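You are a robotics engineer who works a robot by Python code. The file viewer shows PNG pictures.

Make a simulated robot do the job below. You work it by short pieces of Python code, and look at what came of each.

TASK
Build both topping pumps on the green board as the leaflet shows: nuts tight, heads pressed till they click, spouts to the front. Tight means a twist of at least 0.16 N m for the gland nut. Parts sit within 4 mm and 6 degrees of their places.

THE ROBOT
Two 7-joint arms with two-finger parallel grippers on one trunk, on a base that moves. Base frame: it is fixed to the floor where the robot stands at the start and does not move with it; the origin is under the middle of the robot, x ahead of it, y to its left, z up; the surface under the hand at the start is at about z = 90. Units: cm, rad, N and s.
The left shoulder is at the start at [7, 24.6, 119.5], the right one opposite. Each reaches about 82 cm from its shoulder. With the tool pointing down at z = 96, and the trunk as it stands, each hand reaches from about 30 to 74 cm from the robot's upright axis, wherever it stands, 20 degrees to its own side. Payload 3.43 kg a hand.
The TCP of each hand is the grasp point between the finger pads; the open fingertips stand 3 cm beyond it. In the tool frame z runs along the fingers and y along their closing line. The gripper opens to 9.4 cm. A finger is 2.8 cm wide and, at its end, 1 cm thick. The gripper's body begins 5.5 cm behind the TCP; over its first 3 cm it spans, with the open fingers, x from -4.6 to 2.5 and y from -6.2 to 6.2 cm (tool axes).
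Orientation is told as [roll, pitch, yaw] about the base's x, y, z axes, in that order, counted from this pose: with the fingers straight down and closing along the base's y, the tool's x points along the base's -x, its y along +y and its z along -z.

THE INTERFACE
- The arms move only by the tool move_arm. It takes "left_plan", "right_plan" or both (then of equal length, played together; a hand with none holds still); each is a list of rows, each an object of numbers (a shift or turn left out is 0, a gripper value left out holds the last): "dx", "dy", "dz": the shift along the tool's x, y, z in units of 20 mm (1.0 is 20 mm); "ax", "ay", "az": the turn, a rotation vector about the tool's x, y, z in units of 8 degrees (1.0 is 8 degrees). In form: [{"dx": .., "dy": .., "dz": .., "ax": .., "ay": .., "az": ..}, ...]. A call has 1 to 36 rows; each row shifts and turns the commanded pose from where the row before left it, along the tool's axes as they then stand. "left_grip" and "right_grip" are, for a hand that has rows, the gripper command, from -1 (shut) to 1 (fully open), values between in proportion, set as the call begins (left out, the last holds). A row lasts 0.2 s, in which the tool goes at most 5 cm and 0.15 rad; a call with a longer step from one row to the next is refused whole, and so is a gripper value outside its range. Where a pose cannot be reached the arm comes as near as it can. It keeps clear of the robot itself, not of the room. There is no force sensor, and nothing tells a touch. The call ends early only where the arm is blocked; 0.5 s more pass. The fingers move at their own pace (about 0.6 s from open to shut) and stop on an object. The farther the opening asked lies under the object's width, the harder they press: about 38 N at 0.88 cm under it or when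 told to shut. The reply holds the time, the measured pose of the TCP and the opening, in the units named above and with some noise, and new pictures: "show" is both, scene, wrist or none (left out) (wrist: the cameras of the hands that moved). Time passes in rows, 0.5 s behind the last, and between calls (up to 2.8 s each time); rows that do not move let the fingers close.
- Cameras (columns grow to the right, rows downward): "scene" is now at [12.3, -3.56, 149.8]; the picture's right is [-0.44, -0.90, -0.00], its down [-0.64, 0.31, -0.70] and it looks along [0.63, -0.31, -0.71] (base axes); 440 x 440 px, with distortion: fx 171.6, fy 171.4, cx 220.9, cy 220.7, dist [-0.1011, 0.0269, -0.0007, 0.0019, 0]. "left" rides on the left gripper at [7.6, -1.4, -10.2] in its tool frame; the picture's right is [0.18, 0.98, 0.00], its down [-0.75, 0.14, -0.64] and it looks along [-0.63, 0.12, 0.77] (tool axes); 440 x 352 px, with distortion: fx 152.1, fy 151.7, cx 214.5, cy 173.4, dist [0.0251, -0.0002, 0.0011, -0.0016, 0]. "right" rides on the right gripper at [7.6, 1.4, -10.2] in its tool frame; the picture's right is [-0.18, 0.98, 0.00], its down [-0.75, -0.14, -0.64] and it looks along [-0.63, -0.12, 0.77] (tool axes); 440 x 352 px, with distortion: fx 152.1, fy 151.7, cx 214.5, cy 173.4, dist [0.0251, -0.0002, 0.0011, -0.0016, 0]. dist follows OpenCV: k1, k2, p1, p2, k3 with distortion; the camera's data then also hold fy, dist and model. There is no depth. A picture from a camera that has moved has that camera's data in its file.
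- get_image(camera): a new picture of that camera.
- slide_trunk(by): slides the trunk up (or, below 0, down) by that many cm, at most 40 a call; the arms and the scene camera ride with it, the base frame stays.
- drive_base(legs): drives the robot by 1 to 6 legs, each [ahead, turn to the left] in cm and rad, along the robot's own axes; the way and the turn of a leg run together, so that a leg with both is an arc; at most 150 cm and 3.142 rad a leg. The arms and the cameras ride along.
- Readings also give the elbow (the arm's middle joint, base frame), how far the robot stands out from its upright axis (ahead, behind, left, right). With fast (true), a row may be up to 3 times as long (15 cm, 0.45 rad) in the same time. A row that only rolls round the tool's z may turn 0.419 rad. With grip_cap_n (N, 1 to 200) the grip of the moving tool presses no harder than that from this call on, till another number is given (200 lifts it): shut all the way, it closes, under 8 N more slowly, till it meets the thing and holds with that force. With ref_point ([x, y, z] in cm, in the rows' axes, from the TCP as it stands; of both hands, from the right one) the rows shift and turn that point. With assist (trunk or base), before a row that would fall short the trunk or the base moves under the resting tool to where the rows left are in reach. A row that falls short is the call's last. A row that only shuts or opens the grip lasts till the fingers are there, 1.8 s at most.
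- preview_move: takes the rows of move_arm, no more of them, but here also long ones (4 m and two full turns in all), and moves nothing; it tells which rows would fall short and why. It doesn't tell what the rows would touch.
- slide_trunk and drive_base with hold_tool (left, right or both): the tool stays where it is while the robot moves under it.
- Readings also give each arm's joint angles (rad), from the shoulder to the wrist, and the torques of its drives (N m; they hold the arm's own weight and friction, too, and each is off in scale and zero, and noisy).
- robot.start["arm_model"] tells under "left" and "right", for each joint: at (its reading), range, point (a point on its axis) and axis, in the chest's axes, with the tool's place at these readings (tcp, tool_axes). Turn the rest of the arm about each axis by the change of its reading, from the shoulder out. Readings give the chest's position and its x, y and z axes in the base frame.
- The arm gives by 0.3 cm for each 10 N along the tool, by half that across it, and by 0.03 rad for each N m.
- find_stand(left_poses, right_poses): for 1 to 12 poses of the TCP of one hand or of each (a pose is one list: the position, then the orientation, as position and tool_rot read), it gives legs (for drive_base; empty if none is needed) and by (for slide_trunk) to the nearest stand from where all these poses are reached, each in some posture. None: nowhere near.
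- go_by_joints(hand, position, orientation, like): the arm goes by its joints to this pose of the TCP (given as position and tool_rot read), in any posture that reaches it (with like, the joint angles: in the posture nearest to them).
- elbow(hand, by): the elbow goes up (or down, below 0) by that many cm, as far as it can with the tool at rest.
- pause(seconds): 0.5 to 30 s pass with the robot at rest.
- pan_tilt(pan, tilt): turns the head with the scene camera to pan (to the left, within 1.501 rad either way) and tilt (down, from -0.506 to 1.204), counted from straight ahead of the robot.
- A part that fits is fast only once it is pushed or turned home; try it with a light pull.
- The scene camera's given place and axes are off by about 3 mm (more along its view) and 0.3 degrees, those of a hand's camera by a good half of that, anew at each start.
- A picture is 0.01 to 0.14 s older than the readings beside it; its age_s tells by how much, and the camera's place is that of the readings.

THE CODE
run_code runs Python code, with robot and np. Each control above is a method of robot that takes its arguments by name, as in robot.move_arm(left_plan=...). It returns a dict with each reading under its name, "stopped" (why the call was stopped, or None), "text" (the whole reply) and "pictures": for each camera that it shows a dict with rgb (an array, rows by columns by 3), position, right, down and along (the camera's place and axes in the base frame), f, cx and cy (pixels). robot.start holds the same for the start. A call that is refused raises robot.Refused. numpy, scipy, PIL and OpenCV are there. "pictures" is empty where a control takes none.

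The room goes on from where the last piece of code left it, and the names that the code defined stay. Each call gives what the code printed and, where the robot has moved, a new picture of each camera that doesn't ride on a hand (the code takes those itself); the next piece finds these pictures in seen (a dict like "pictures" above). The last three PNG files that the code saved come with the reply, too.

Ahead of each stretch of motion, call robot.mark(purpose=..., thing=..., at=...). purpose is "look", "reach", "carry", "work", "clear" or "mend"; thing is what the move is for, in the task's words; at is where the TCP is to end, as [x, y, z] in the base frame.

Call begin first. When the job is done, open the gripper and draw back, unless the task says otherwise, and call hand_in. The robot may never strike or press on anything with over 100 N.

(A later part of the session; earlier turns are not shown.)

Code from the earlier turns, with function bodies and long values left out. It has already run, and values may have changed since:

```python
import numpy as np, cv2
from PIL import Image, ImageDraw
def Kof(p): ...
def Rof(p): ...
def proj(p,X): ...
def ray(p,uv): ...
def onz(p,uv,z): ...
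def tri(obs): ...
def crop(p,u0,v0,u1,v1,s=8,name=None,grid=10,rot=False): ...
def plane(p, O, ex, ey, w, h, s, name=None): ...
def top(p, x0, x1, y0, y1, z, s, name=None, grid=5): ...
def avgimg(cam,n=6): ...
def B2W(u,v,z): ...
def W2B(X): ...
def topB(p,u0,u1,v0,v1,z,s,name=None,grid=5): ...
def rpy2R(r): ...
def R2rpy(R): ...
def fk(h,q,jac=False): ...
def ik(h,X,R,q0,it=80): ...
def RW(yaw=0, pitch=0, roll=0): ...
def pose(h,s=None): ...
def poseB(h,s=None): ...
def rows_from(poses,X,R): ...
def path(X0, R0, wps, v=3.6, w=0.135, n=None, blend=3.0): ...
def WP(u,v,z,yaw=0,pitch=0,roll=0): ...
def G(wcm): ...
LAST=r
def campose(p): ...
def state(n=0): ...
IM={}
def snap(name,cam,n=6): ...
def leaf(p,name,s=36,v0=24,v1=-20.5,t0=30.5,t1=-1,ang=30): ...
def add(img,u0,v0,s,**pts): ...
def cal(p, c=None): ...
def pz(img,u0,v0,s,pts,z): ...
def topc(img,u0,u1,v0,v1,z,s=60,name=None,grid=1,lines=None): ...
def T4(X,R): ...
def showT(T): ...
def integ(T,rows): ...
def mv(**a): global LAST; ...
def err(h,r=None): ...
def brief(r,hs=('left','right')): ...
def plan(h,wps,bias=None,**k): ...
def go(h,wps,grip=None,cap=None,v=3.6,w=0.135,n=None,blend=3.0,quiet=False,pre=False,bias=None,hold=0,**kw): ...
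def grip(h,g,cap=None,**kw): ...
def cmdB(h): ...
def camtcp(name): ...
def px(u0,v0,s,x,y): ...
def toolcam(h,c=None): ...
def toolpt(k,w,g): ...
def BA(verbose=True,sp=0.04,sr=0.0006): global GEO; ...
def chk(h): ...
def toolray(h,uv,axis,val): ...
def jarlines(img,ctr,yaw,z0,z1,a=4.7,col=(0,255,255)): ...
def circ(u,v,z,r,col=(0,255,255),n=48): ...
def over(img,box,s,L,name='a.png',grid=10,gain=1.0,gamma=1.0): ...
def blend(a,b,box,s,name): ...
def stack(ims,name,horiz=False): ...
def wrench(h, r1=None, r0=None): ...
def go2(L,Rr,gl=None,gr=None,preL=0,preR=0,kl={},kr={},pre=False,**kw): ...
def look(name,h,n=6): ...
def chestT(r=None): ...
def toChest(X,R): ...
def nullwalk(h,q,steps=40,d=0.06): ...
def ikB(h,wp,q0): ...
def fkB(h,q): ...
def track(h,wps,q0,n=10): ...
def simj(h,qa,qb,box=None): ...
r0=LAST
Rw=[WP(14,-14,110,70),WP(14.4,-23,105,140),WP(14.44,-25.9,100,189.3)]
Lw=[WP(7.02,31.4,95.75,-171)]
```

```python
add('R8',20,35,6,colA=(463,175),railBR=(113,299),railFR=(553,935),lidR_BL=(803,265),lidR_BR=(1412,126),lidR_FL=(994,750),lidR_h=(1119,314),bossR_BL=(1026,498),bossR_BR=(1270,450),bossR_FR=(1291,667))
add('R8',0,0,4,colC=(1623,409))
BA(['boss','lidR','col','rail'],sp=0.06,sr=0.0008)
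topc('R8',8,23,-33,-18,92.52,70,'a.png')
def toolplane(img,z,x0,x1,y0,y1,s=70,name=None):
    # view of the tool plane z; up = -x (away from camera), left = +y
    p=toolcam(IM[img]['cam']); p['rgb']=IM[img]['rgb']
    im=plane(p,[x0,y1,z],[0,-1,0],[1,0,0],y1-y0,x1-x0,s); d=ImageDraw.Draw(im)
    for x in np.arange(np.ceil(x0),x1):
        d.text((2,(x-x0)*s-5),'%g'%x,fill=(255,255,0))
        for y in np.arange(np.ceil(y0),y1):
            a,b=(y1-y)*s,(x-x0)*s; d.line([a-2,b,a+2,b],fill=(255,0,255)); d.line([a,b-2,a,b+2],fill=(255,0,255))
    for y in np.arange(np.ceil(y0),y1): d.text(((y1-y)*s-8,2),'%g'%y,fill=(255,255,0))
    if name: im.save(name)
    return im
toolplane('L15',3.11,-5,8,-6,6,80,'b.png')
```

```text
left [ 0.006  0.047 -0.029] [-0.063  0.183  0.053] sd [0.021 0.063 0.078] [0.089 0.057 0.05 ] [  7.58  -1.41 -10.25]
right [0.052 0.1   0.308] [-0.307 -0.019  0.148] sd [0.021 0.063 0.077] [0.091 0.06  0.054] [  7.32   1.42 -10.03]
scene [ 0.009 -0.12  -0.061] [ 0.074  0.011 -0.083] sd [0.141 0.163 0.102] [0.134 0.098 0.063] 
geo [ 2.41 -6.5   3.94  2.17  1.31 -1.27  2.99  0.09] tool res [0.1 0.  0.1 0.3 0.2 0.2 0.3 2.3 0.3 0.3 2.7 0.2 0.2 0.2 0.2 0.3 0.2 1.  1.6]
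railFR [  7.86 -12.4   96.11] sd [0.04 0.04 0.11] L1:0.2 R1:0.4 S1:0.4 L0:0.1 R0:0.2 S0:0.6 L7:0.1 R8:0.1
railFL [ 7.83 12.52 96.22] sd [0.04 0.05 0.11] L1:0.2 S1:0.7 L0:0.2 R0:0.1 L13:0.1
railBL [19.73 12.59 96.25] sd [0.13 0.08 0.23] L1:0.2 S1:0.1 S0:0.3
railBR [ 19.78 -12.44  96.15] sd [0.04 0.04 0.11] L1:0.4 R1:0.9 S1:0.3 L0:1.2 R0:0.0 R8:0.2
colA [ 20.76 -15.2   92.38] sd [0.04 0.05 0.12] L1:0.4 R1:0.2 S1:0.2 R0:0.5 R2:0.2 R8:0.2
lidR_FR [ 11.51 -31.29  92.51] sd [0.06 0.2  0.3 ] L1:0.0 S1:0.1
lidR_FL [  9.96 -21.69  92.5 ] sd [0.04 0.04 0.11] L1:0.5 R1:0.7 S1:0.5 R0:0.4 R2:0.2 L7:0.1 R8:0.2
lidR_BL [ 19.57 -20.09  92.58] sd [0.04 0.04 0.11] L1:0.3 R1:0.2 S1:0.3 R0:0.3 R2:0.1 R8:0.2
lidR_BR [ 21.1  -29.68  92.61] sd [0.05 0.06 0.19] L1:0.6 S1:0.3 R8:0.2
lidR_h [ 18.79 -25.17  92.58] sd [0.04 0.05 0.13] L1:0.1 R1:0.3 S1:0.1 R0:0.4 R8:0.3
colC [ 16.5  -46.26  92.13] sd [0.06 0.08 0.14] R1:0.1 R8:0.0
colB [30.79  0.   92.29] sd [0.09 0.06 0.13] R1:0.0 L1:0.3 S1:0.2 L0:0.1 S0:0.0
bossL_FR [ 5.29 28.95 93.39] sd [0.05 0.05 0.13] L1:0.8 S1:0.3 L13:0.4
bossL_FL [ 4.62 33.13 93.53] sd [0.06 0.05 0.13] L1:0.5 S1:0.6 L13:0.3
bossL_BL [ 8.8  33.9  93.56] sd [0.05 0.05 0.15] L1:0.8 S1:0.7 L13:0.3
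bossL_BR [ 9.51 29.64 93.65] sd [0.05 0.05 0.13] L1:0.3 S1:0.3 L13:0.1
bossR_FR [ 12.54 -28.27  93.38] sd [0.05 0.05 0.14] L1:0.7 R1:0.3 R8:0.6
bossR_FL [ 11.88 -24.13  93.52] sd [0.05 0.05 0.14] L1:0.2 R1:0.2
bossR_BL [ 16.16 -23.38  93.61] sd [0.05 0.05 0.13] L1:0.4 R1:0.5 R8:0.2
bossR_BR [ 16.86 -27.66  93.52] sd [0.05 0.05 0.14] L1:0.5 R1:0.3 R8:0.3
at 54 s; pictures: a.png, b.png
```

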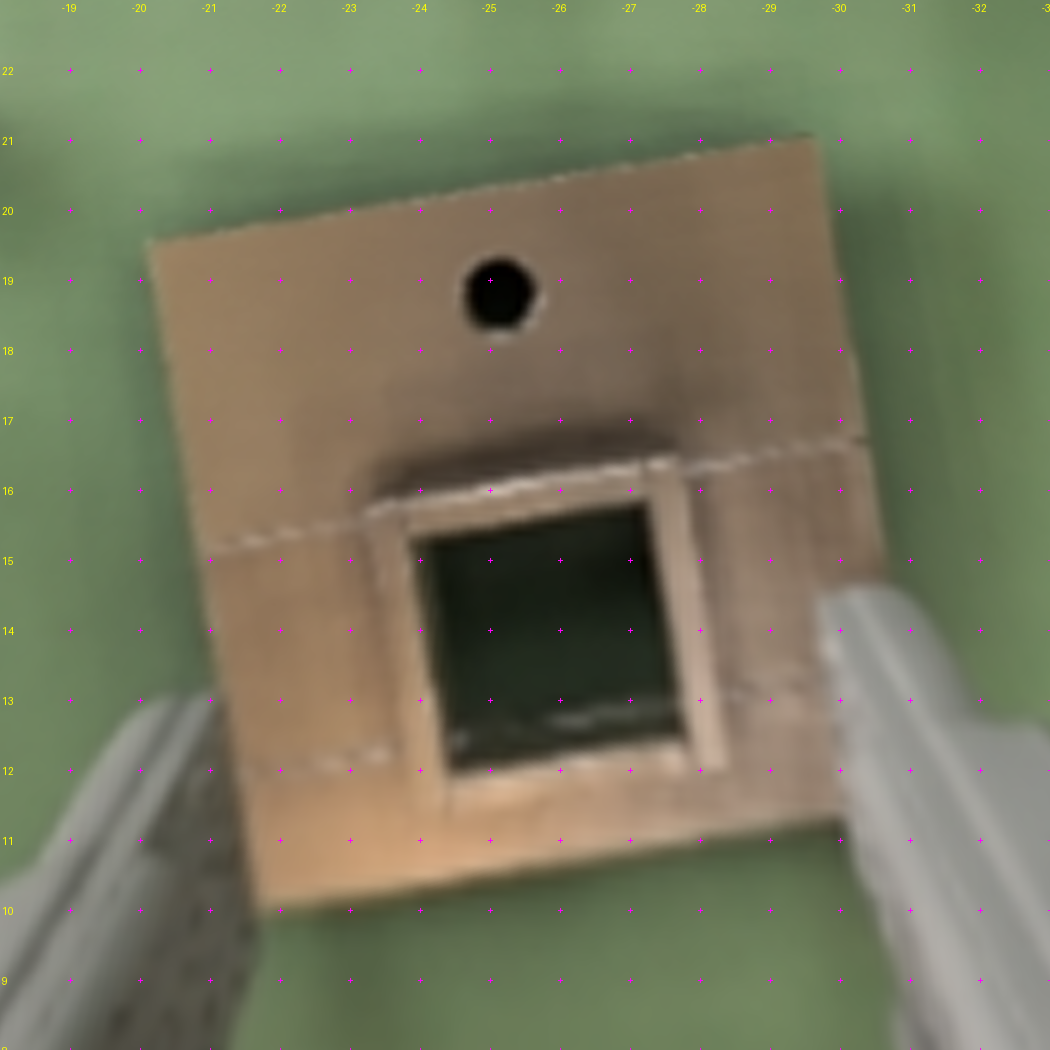

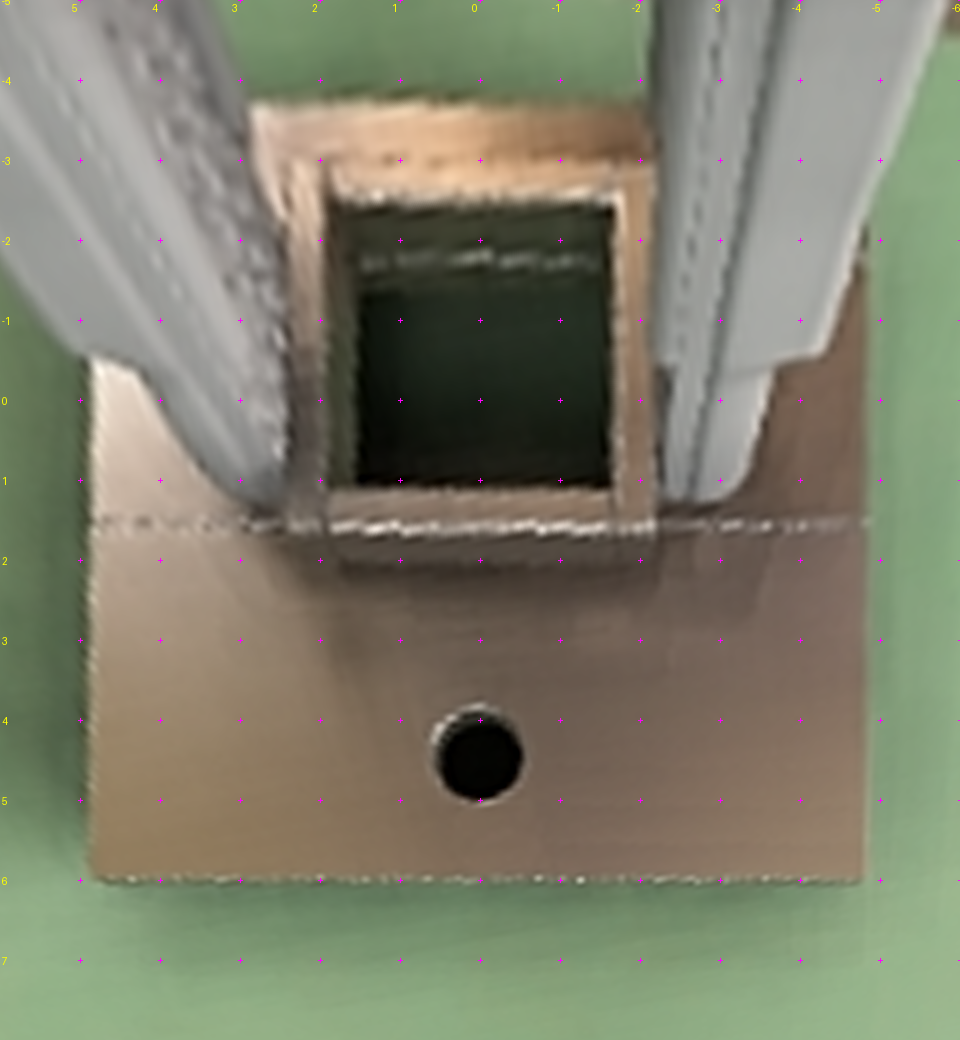

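```python
robot.mark(purpose="carry",thing="left lid",at=B2W(14.95,6.42,106.6).tolist())
Lw=[WP(7.2,31.2,99,-171),WP(11,21,110,-70),WP(14.95,6.42,110.3,0.2),WP(14.95,6.42,108.5,0.2)]
Rw=[WP(14.3,-25.93,95.75,189.3)]
go2(Lw,Rw,kl=dict(w=0.14,blend=2),kr=dict(v=1.2))
look('L16','left'); look('R9','right'); snap('S8','scene')
blend('L15','L16',(100,30,340,200),6,'b.png')
z=camtcp('L16')[0][2]
a=topc('L16',7,12,-3,13,103.25,100); b=topc('L16',7,12,-3,13,z-3.11,100); stack([a,b],'a.png')
topc('R9',8,23,-33,-18,92.55,70,'c.png')
```

```text
left [ 14.81   6.36 108.42] [ 0.07  0.11 -0.06] w 4.21 | meas-cmd [-0.14 -0.06 -0.08] [-0.06 -0.11 -0.13] | q [ 2.35  0.33  0.92  1.77 -0.47 -1.41  1.43]
right [ 14.41 -25.77  95.69] [-170.91   -0.02    0.11] w 6.19 | meas-cmd [ 0.11  0.16 -0.06] [ 0.11  0.02 -0.21] | q [ 2.09  1.03  0.84  2.   -1.03 -1.44 -2.03]
L16 cam-tcp [ 14.9    6.44 108.32] [-0.07  0.21  0.14] cam-cmd [-0.05  0.02 -0.18] [-0.27  0.21  0.14]
R9 cam-tcp [ 14.27 -25.83  95.78] [-170.99   -0.07    0.15] cam-cmd [-0.03  0.1   0.03] [-0.29 -0.07  0.15]
at 59 s; pictures: scene, b.png, a.png, c.png
```

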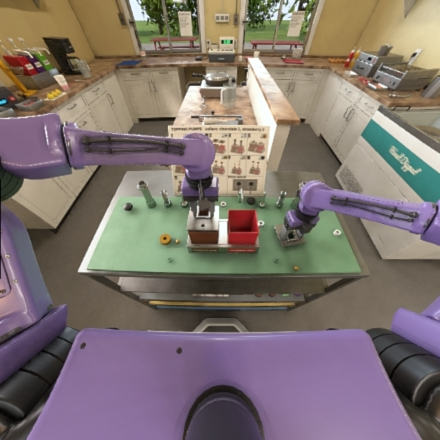

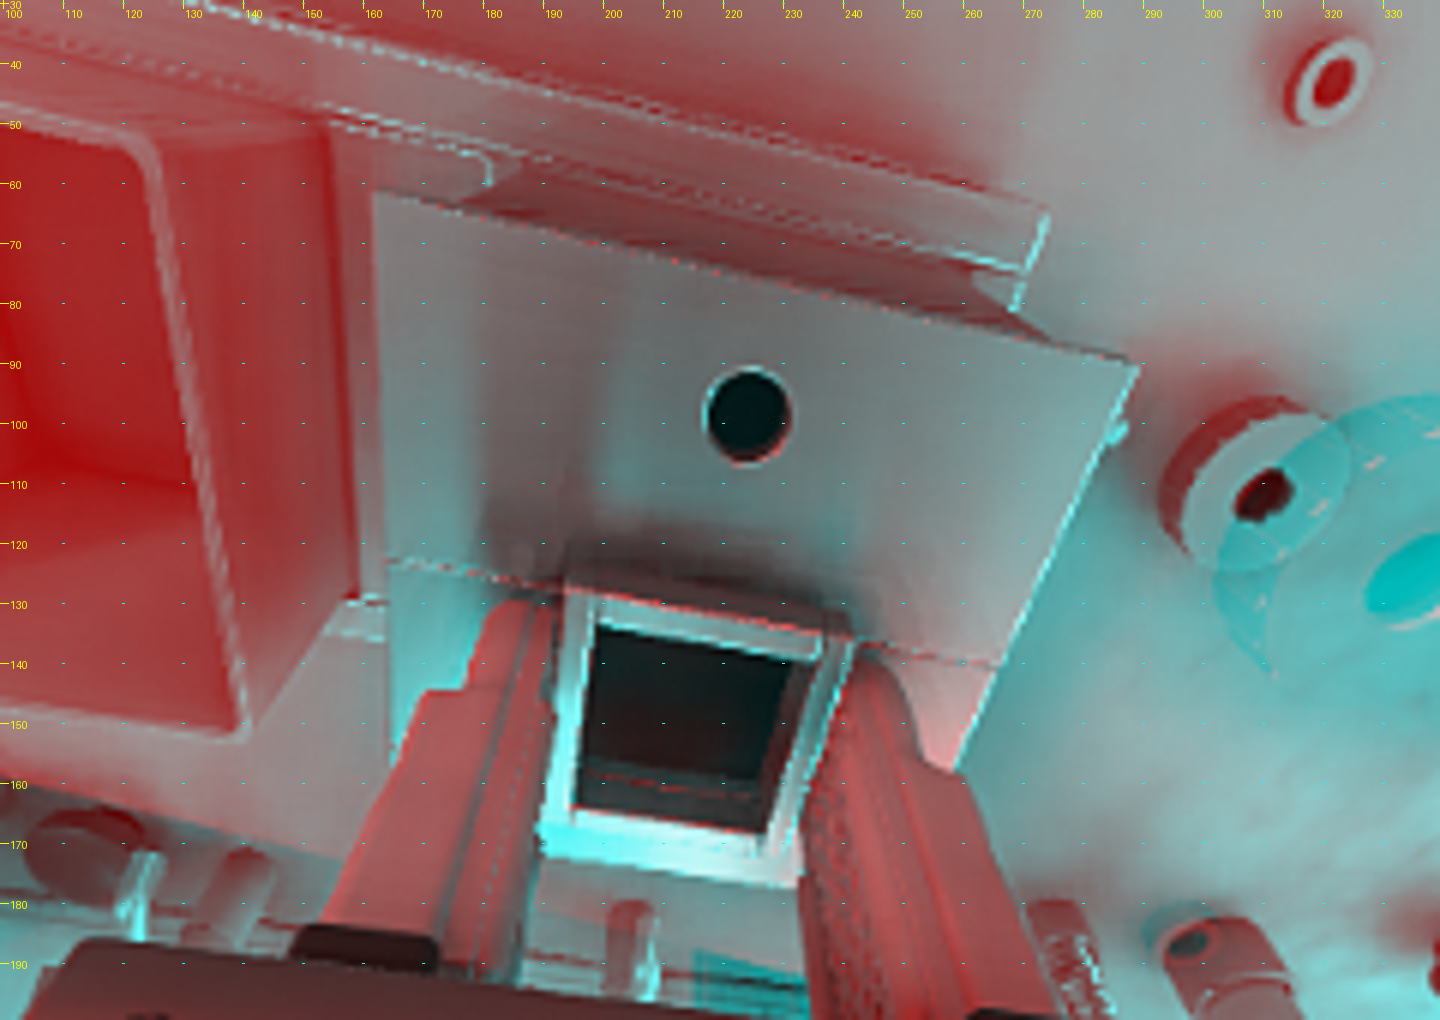

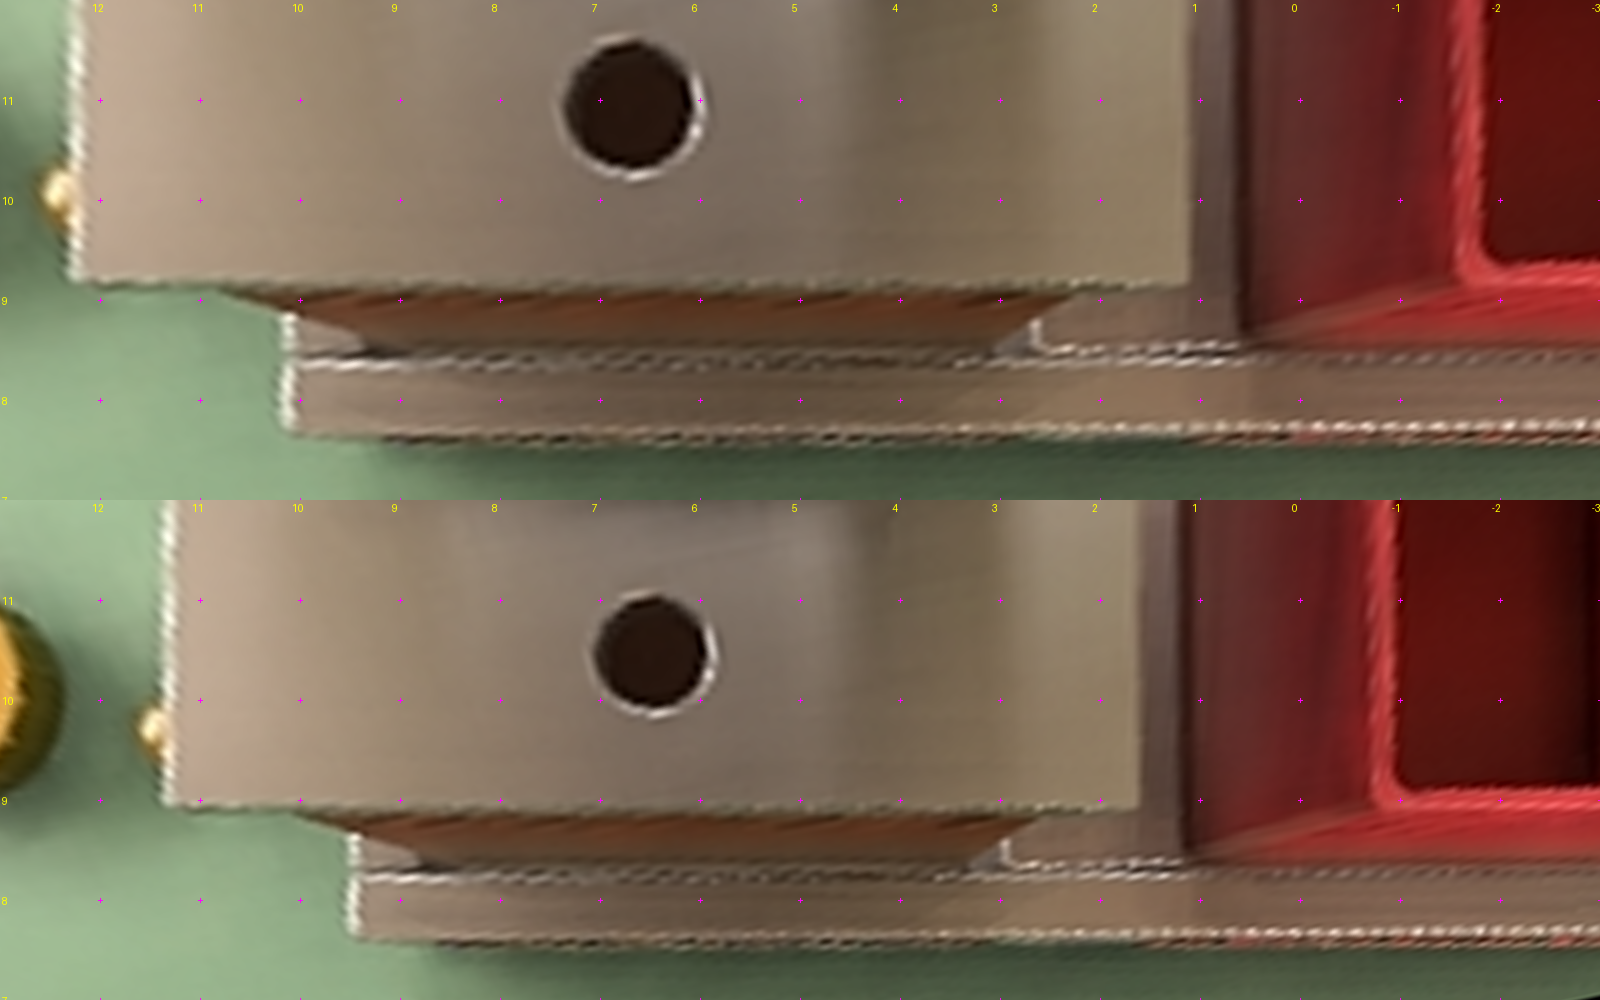

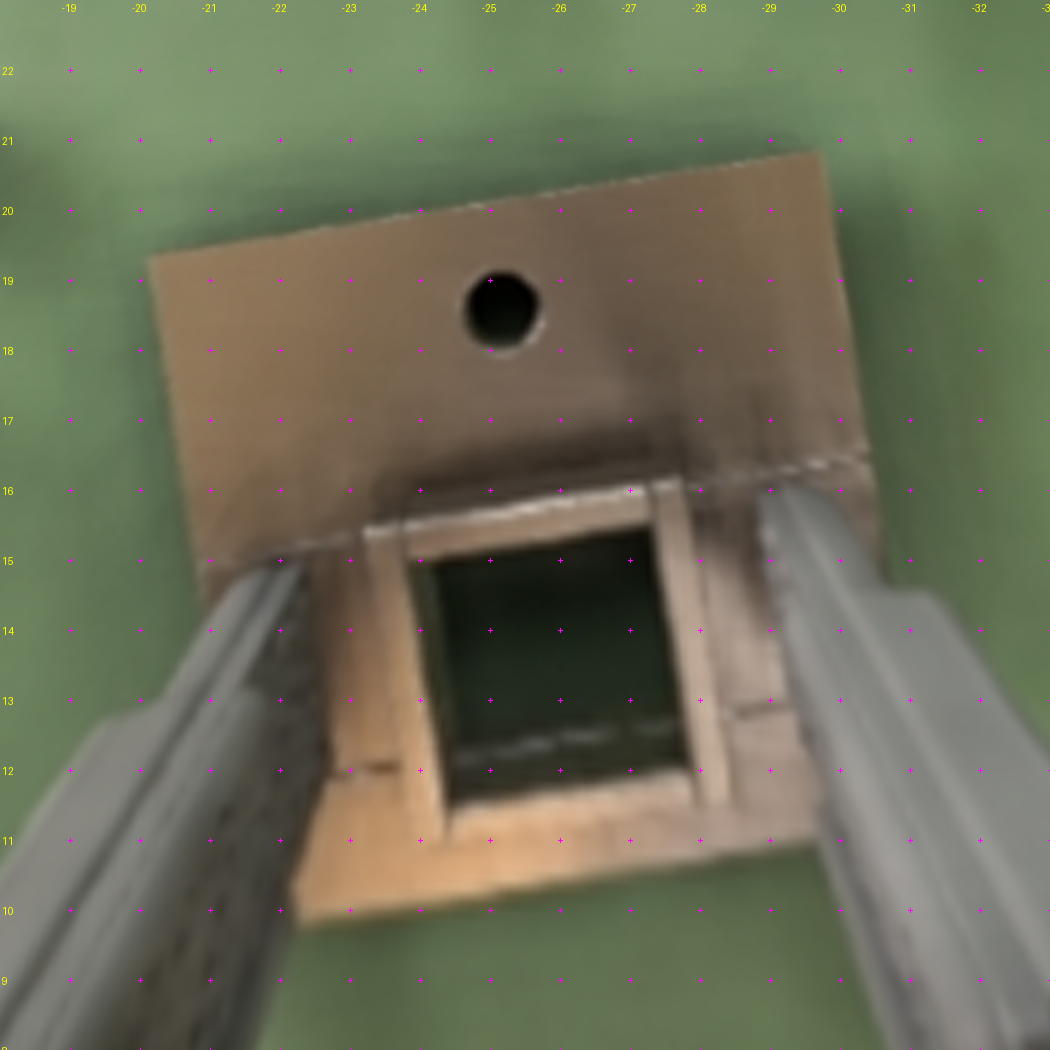

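```python
def zerr(h,name=None):
    return err(h)[0][2]
def patchshift(a,b,box):
    u0,v0,u1,v1=box
    A=cv2.cvtColor(IM[a]['rgb'],cv2.COLOR_RGB2GRAY).astype(np.float32)[v0:v1,u0:u1]; B=cv2.cvtColor(IM[b]['rgb'],cv2.COLOR_RGB2GRAY).astype(np.float32)[v0:v1,u0:u1]
    w=np.eye(2,3,dtype=np.float32)
    try: c,w=cv2.findTransformECC(A,B,w,cv2.MOTION_TRANSLATION,(3,100,1e-5),None,3)
    except Exception as e: return None
    return np.round(w[:,2],2),round(c,3)
r0=LAST
go('left',[WP(15.0,6.45,107.35,0.25)],n=3)
look('L17','left'); F=wrench('left',LAST,r0); sh=patchshift('L16','L17',(210,85,240,112)); print(F,sh)
if zerr('left')<0.12 and abs(sh[0]).max()<0.5:
    r0=LAST
    go('left',[WP(15.0,6.45,106.45,0.25)],n=3)
    look('L18','left'); print(wrench('left',LAST,r0),patchshift('L16','L18',(210,85,240,112)))
    blend('L16','L18',(100,30,340,200),6,'b.png')
else: blend('L16','L17',(100,30,340,200),6,'b.png')
```

```text
left [ 14.98   6.39 107.26] [-0.04  0.11 -0.06] w 4.21 | meas-cmd [-0.02 -0.06 -0.09] [-0.06 -0.11 -0.29] | q [ 2.34  0.33  0.91  1.77 -0.49 -1.38  1.43]
L17 cam-tcp [ 14.88   6.5  107.33] [-0.07  0.26  0.15] cam-cmd [-0.12  0.05 -0.02] [-0.32  0.26  0.15]
(array([-3. ,  3.2, -0.2]), array([-0.68, -0.83,  0.  ])) (array([-0.01, -0.09], dtype=float32), 0.999)
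left [ 14.97   6.51 106.91] [-0.04  0.23 -0.06] w 4.21 | meas-cmd [-0.03  0.06  0.46] [-0.06 -0.23 -0.29] | q [ 2.33  0.32  0.9   1.77 -0.5  -1.37  1.42]
L18 cam-tcp [ 15.03   6.49 106.92] [-0.15  0.23  0.13] cam-cmd [0.03 0.04 0.47] [-0.4   0.23  0.13]
(array([ 4.1,  0.4, 14.8]), array([ 0.33,  0.63, -0.02])) (array([-0.02, -0.07], dtype=float32), 0.999)
at 61 s; pictures: scene, b.png
```

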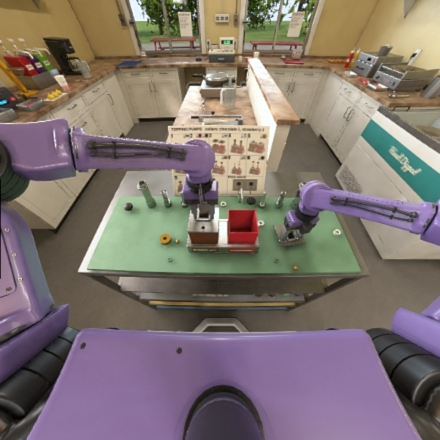

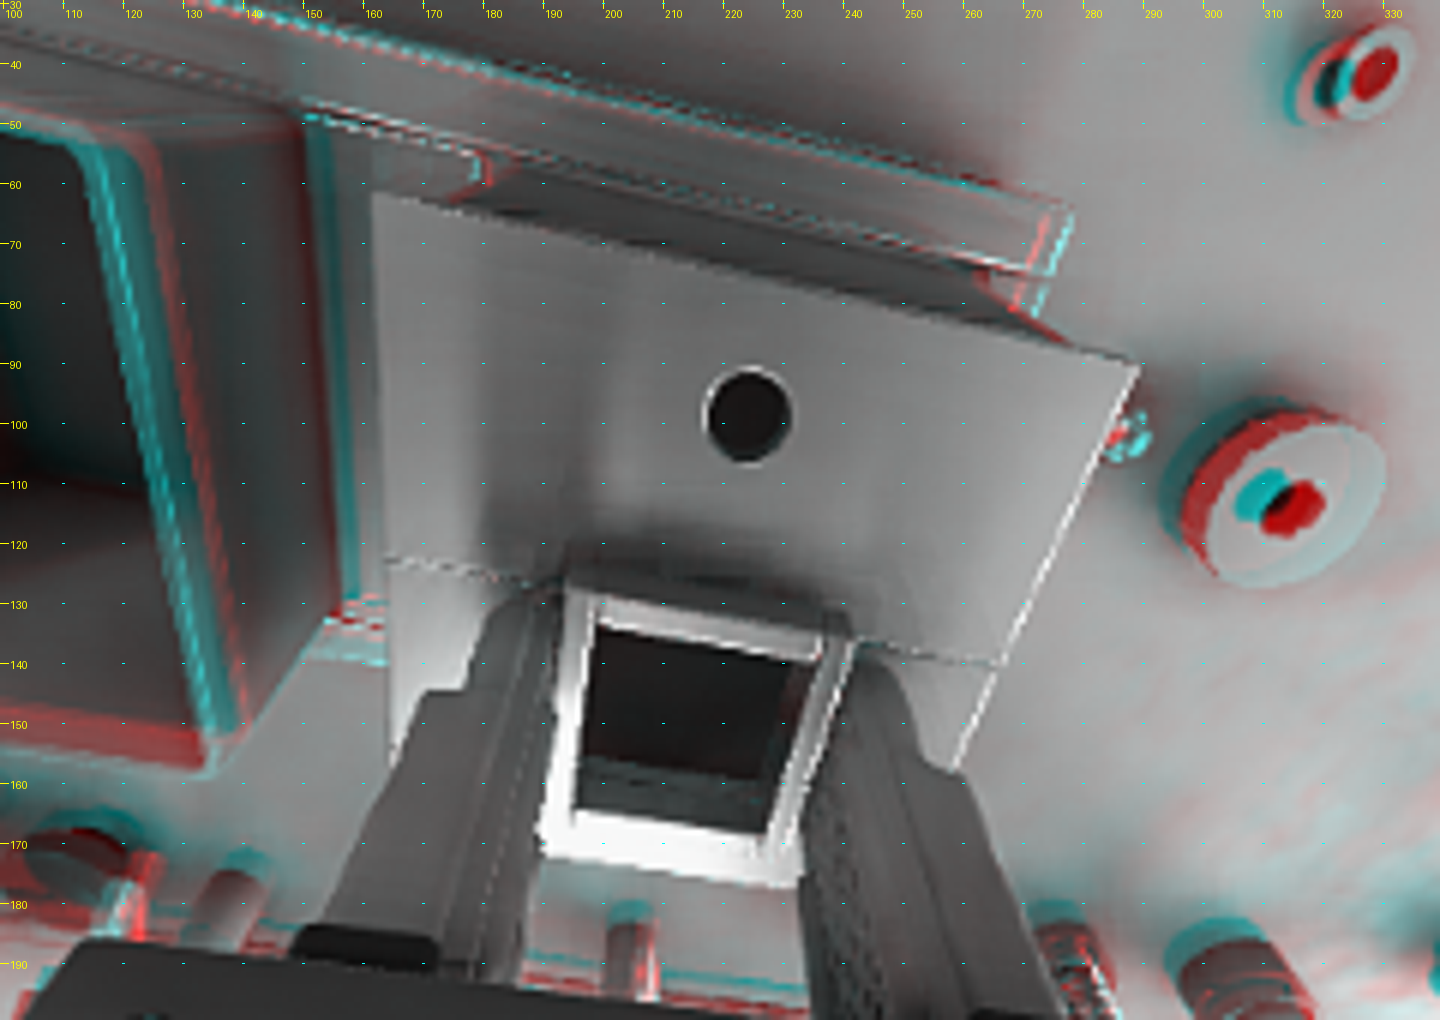

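```python
def around(img,X,r,s=None,size=420,grid=0,gamma=1.0,L=None,upright=True):
    # virtual pinhole view centred on X (board coords), r cm half width, world up = picture up
    p=cal(img); Xw=B2W(*X); d=Xw-p['position']; d/=np.linalg.norm(d)
    ex=np.cross(d,[0,0,1.]); ex/=np.linalg.norm(ex); ey=np.cross(d,ex)
    s=size/(2*r); q=dict(p); q['rgb']=255*(p['rgb']/255.)**gamma
    O_=Xw-r*ex-r*ey
    im=plane(q,O_,ex,ey,2*r,2*r,s); dr=ImageDraw.Draw(im); dr.text((4,4),img,fill=(255,255,0))
    for P,col in (L or []):
        dd=P-p['position']; t=((Xw-p['position'])@d)/(dd@d); Q=p['position']+dd*t[:,None]-O_
        dr.line([(a*s,b*s) for a,b in zip(Q@ex,Q@ey)],fill=col,width=1)
    im.info['geo']=(img,O_,ex,ey,s)
    return im
stack([around(k,(30.8,32,99),7,size=440) for k in ['L1','L4','L5','L6']],'a.png',True)
stack([around(k,(30.8,-32,99),7,size=440) for k in ['L1','L7','L8','L16']],'b.png',True)
stack([around(k,(30.8,32,99),7,size=440) for k in ['R4','R6','R7','S1']],'c.png',True)
```

```text
at 61 s; pictures: a.png, b.png, c.png
```

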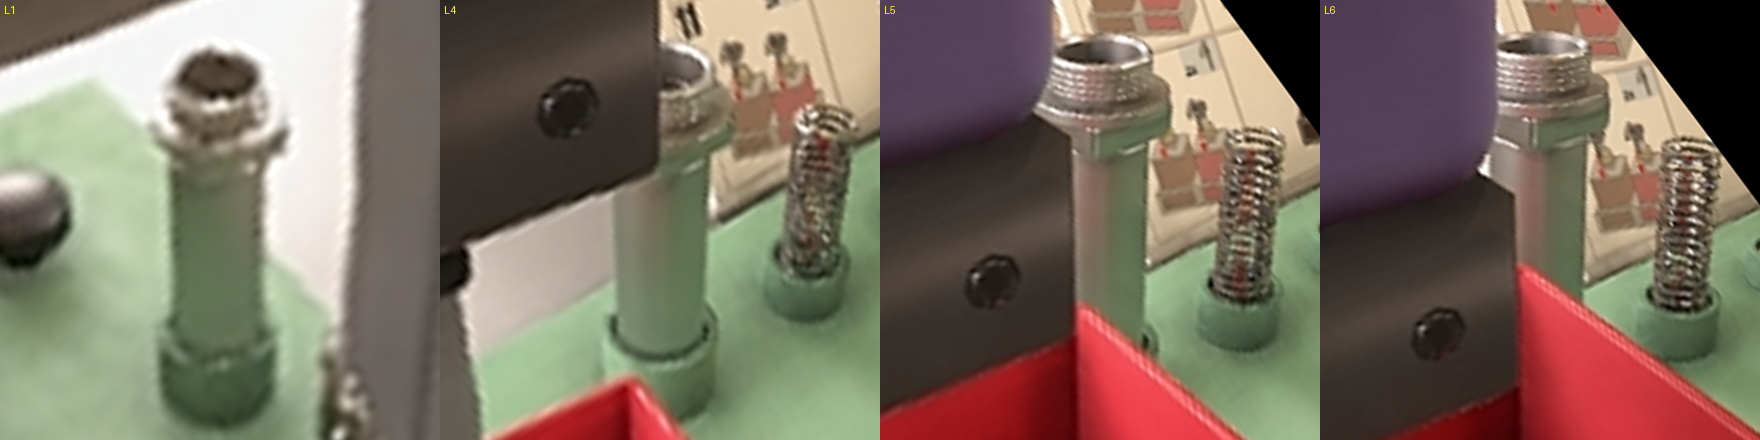

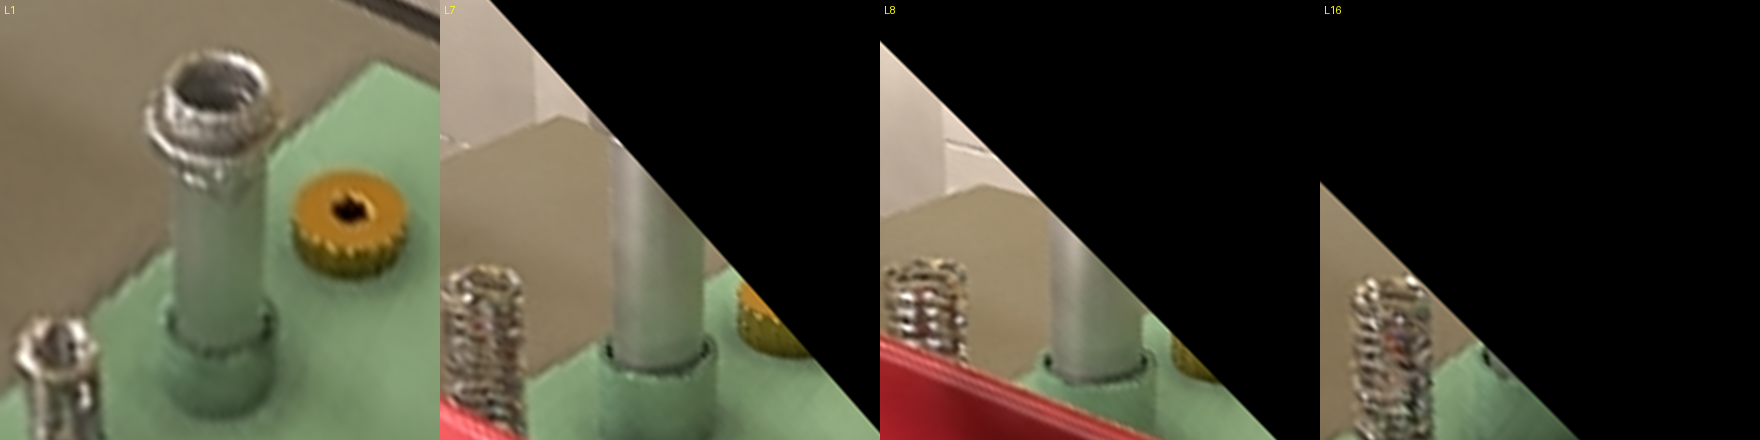

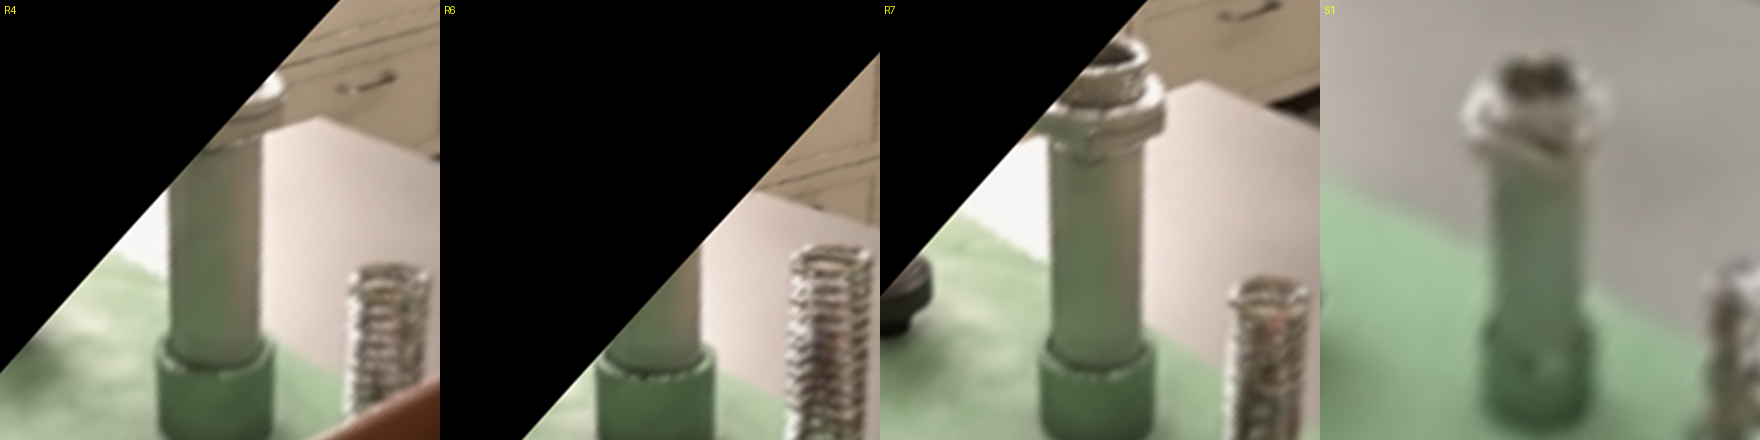

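```python
VIEWS={}
def views(specs,name='a.png',size=560,cols=3,**k):
    ims=[around(i,X,r,size=size,**k) for i,X,r in specs]
    rows=(len(ims)+cols-1)//cols; o=Image.new('RGB',(size*min(cols,len(ims)),size*rows))
    for n,im in enumerate(ims): o.paste(im,((n%cols)*size,(n//cols)*size))
    o.save(name); VIEWS[name]=([im.info['geo'] for im in ims],size,cols)
def vp(name,x,y):
    g,size,cols=VIEWS[name]; img,O_,ex,ey,s=g[int(y//size)*cols+int(x//size)]
    return img,tuple(proj(cal(img),O_+ex*(x%size)/s+ey*(y%size)/s)[0])
def vtri(name,pts):
    ob=[vp(name,*q) for q in pts]; X,e=tri([(cal(i),uv) for i,uv in ob]); return np.round(W2B(X),2),np.round([np.linalg.norm(k) for k in e],1)
def vz(name,pts,z):
    return np.round([W2B(onz(cal(vp(name,*q)[0]),vp(name,*q)[1],z)[0]) for q in pts],2)
views([(k,(30.8,32,103),3.2) for k in ['L1','L4','L5','L6','R7','R4']])
views([(k,(30.8,-32,103),3.2) for k in ['L1','S1','R1','L7','S8','L0']],'b.png')
```

```text
at 61 s; pictures: a.png, b.png
```

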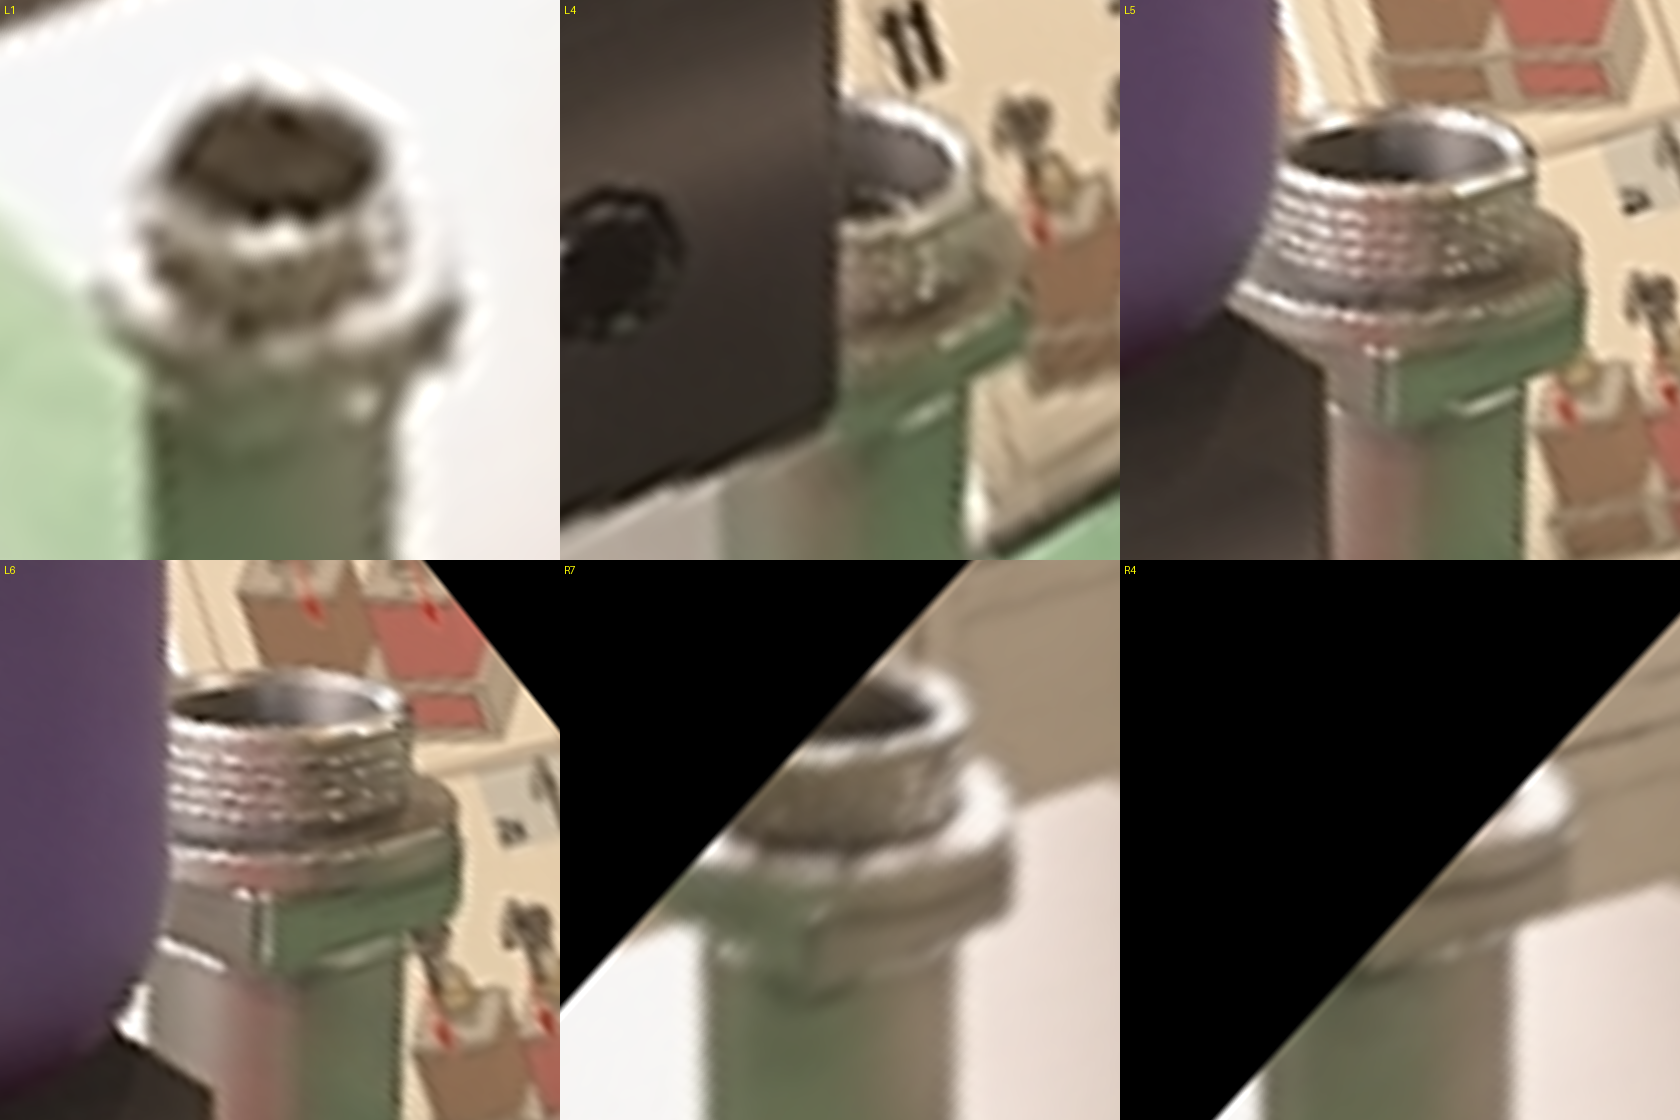

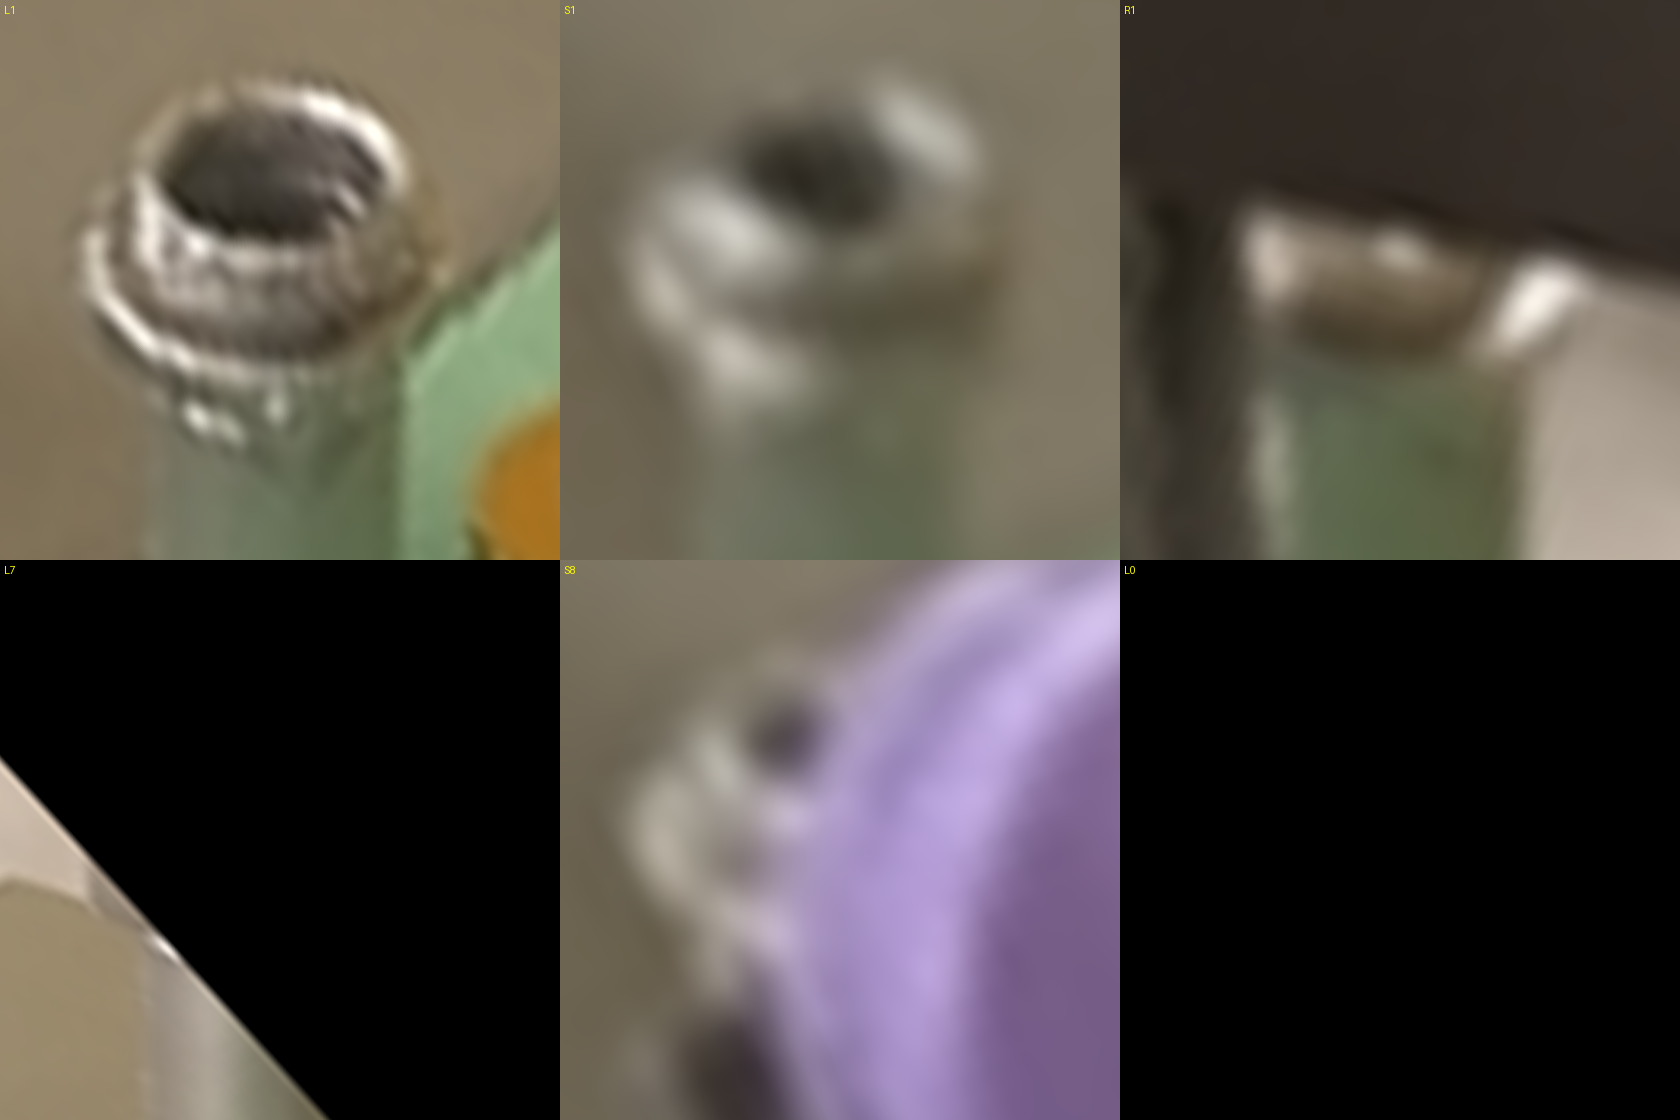

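```python
print('L top',vtri('a.png',[(275,158),(1402,153),(280,707)]))
print('R top',vtri('b.png',[(272,175),(815,175)]))
print('key corner bottom',vtri('a.png',[(1382,430),(262,975)]))
def sq(u,v,z,a,yaw,col=(255,0,255),z1=None): return jarlines(None,(u,v),yaw,z,z if z1 is None else z1,a,col)
def cylside(img,u,v,z0,z1,r,col=(0,255,255),u1=None,v1=None):
    c=W2B(cal(img)['position']); d=np.array([u-c[0],v-c[1]]); D=np.linalg.norm(d); d/=D; n=np.array([-d[1],d[0]]); o=[]
    if D<=r: return []
    u1=u if u1 is None else u1; v1=v if v1 is None else v1
    for s_ in (1,-1):
        t=s_*n*r*np.sqrt(1-(r/D)**2)-d*r*r/D
        o.append((np.linspace(B2W(u+t[0],v+t[1],z0),B2W(u1+t[0],v1+t[1],z1),10),col))
    return o
def views(specs,name='a.png',size=560,cols=3,model=None,**k):
    ims=[around(i,X,r,size=size,L=model(i) if model else None,**k) for i,X,r in specs]
    rows=(len(ims)+cols-1)//cols; o=Image.new('RGB',(size*min(cols,len(ims)),size*rows))
    for n,im in enumerate(ims): o.paste(im,((n%cols)*size,(n//cols)*size))
    o.save(name); VIEWS[name]=([im.info['geo'] for im in ims],size,cols)
def barrel(u,v,zt,yaw):
    return lambda i: circ(u,v,zt,1.5)+circ(u,v,zt,1.22)+circ(u,v,zt-1.2,2.1)+sq(u,v,zt-2.4,1.53,yaw,z1=zt-1.6)+cylside(i,u,v,zt-11,zt-2.4,1.42)
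views([(k,(30.8,32,103),3.2) for k in ['L1','L4','L5','L6','R7','R4']],'c.png',model=barrel(30.8,32.05,104.6,-3))
```

```text
L top (array([ 30.74,  32.07, 104.61]), array([0.3, 0.6, 0.3]))
R top (array([ 30.57, -31.54, 104.91]), array([0.4, 0.2]))
key corner bottom (array([ 28.99,  33.83, 102.33]), array([0., 0.]))
at 61 s; pictures: c.png
```

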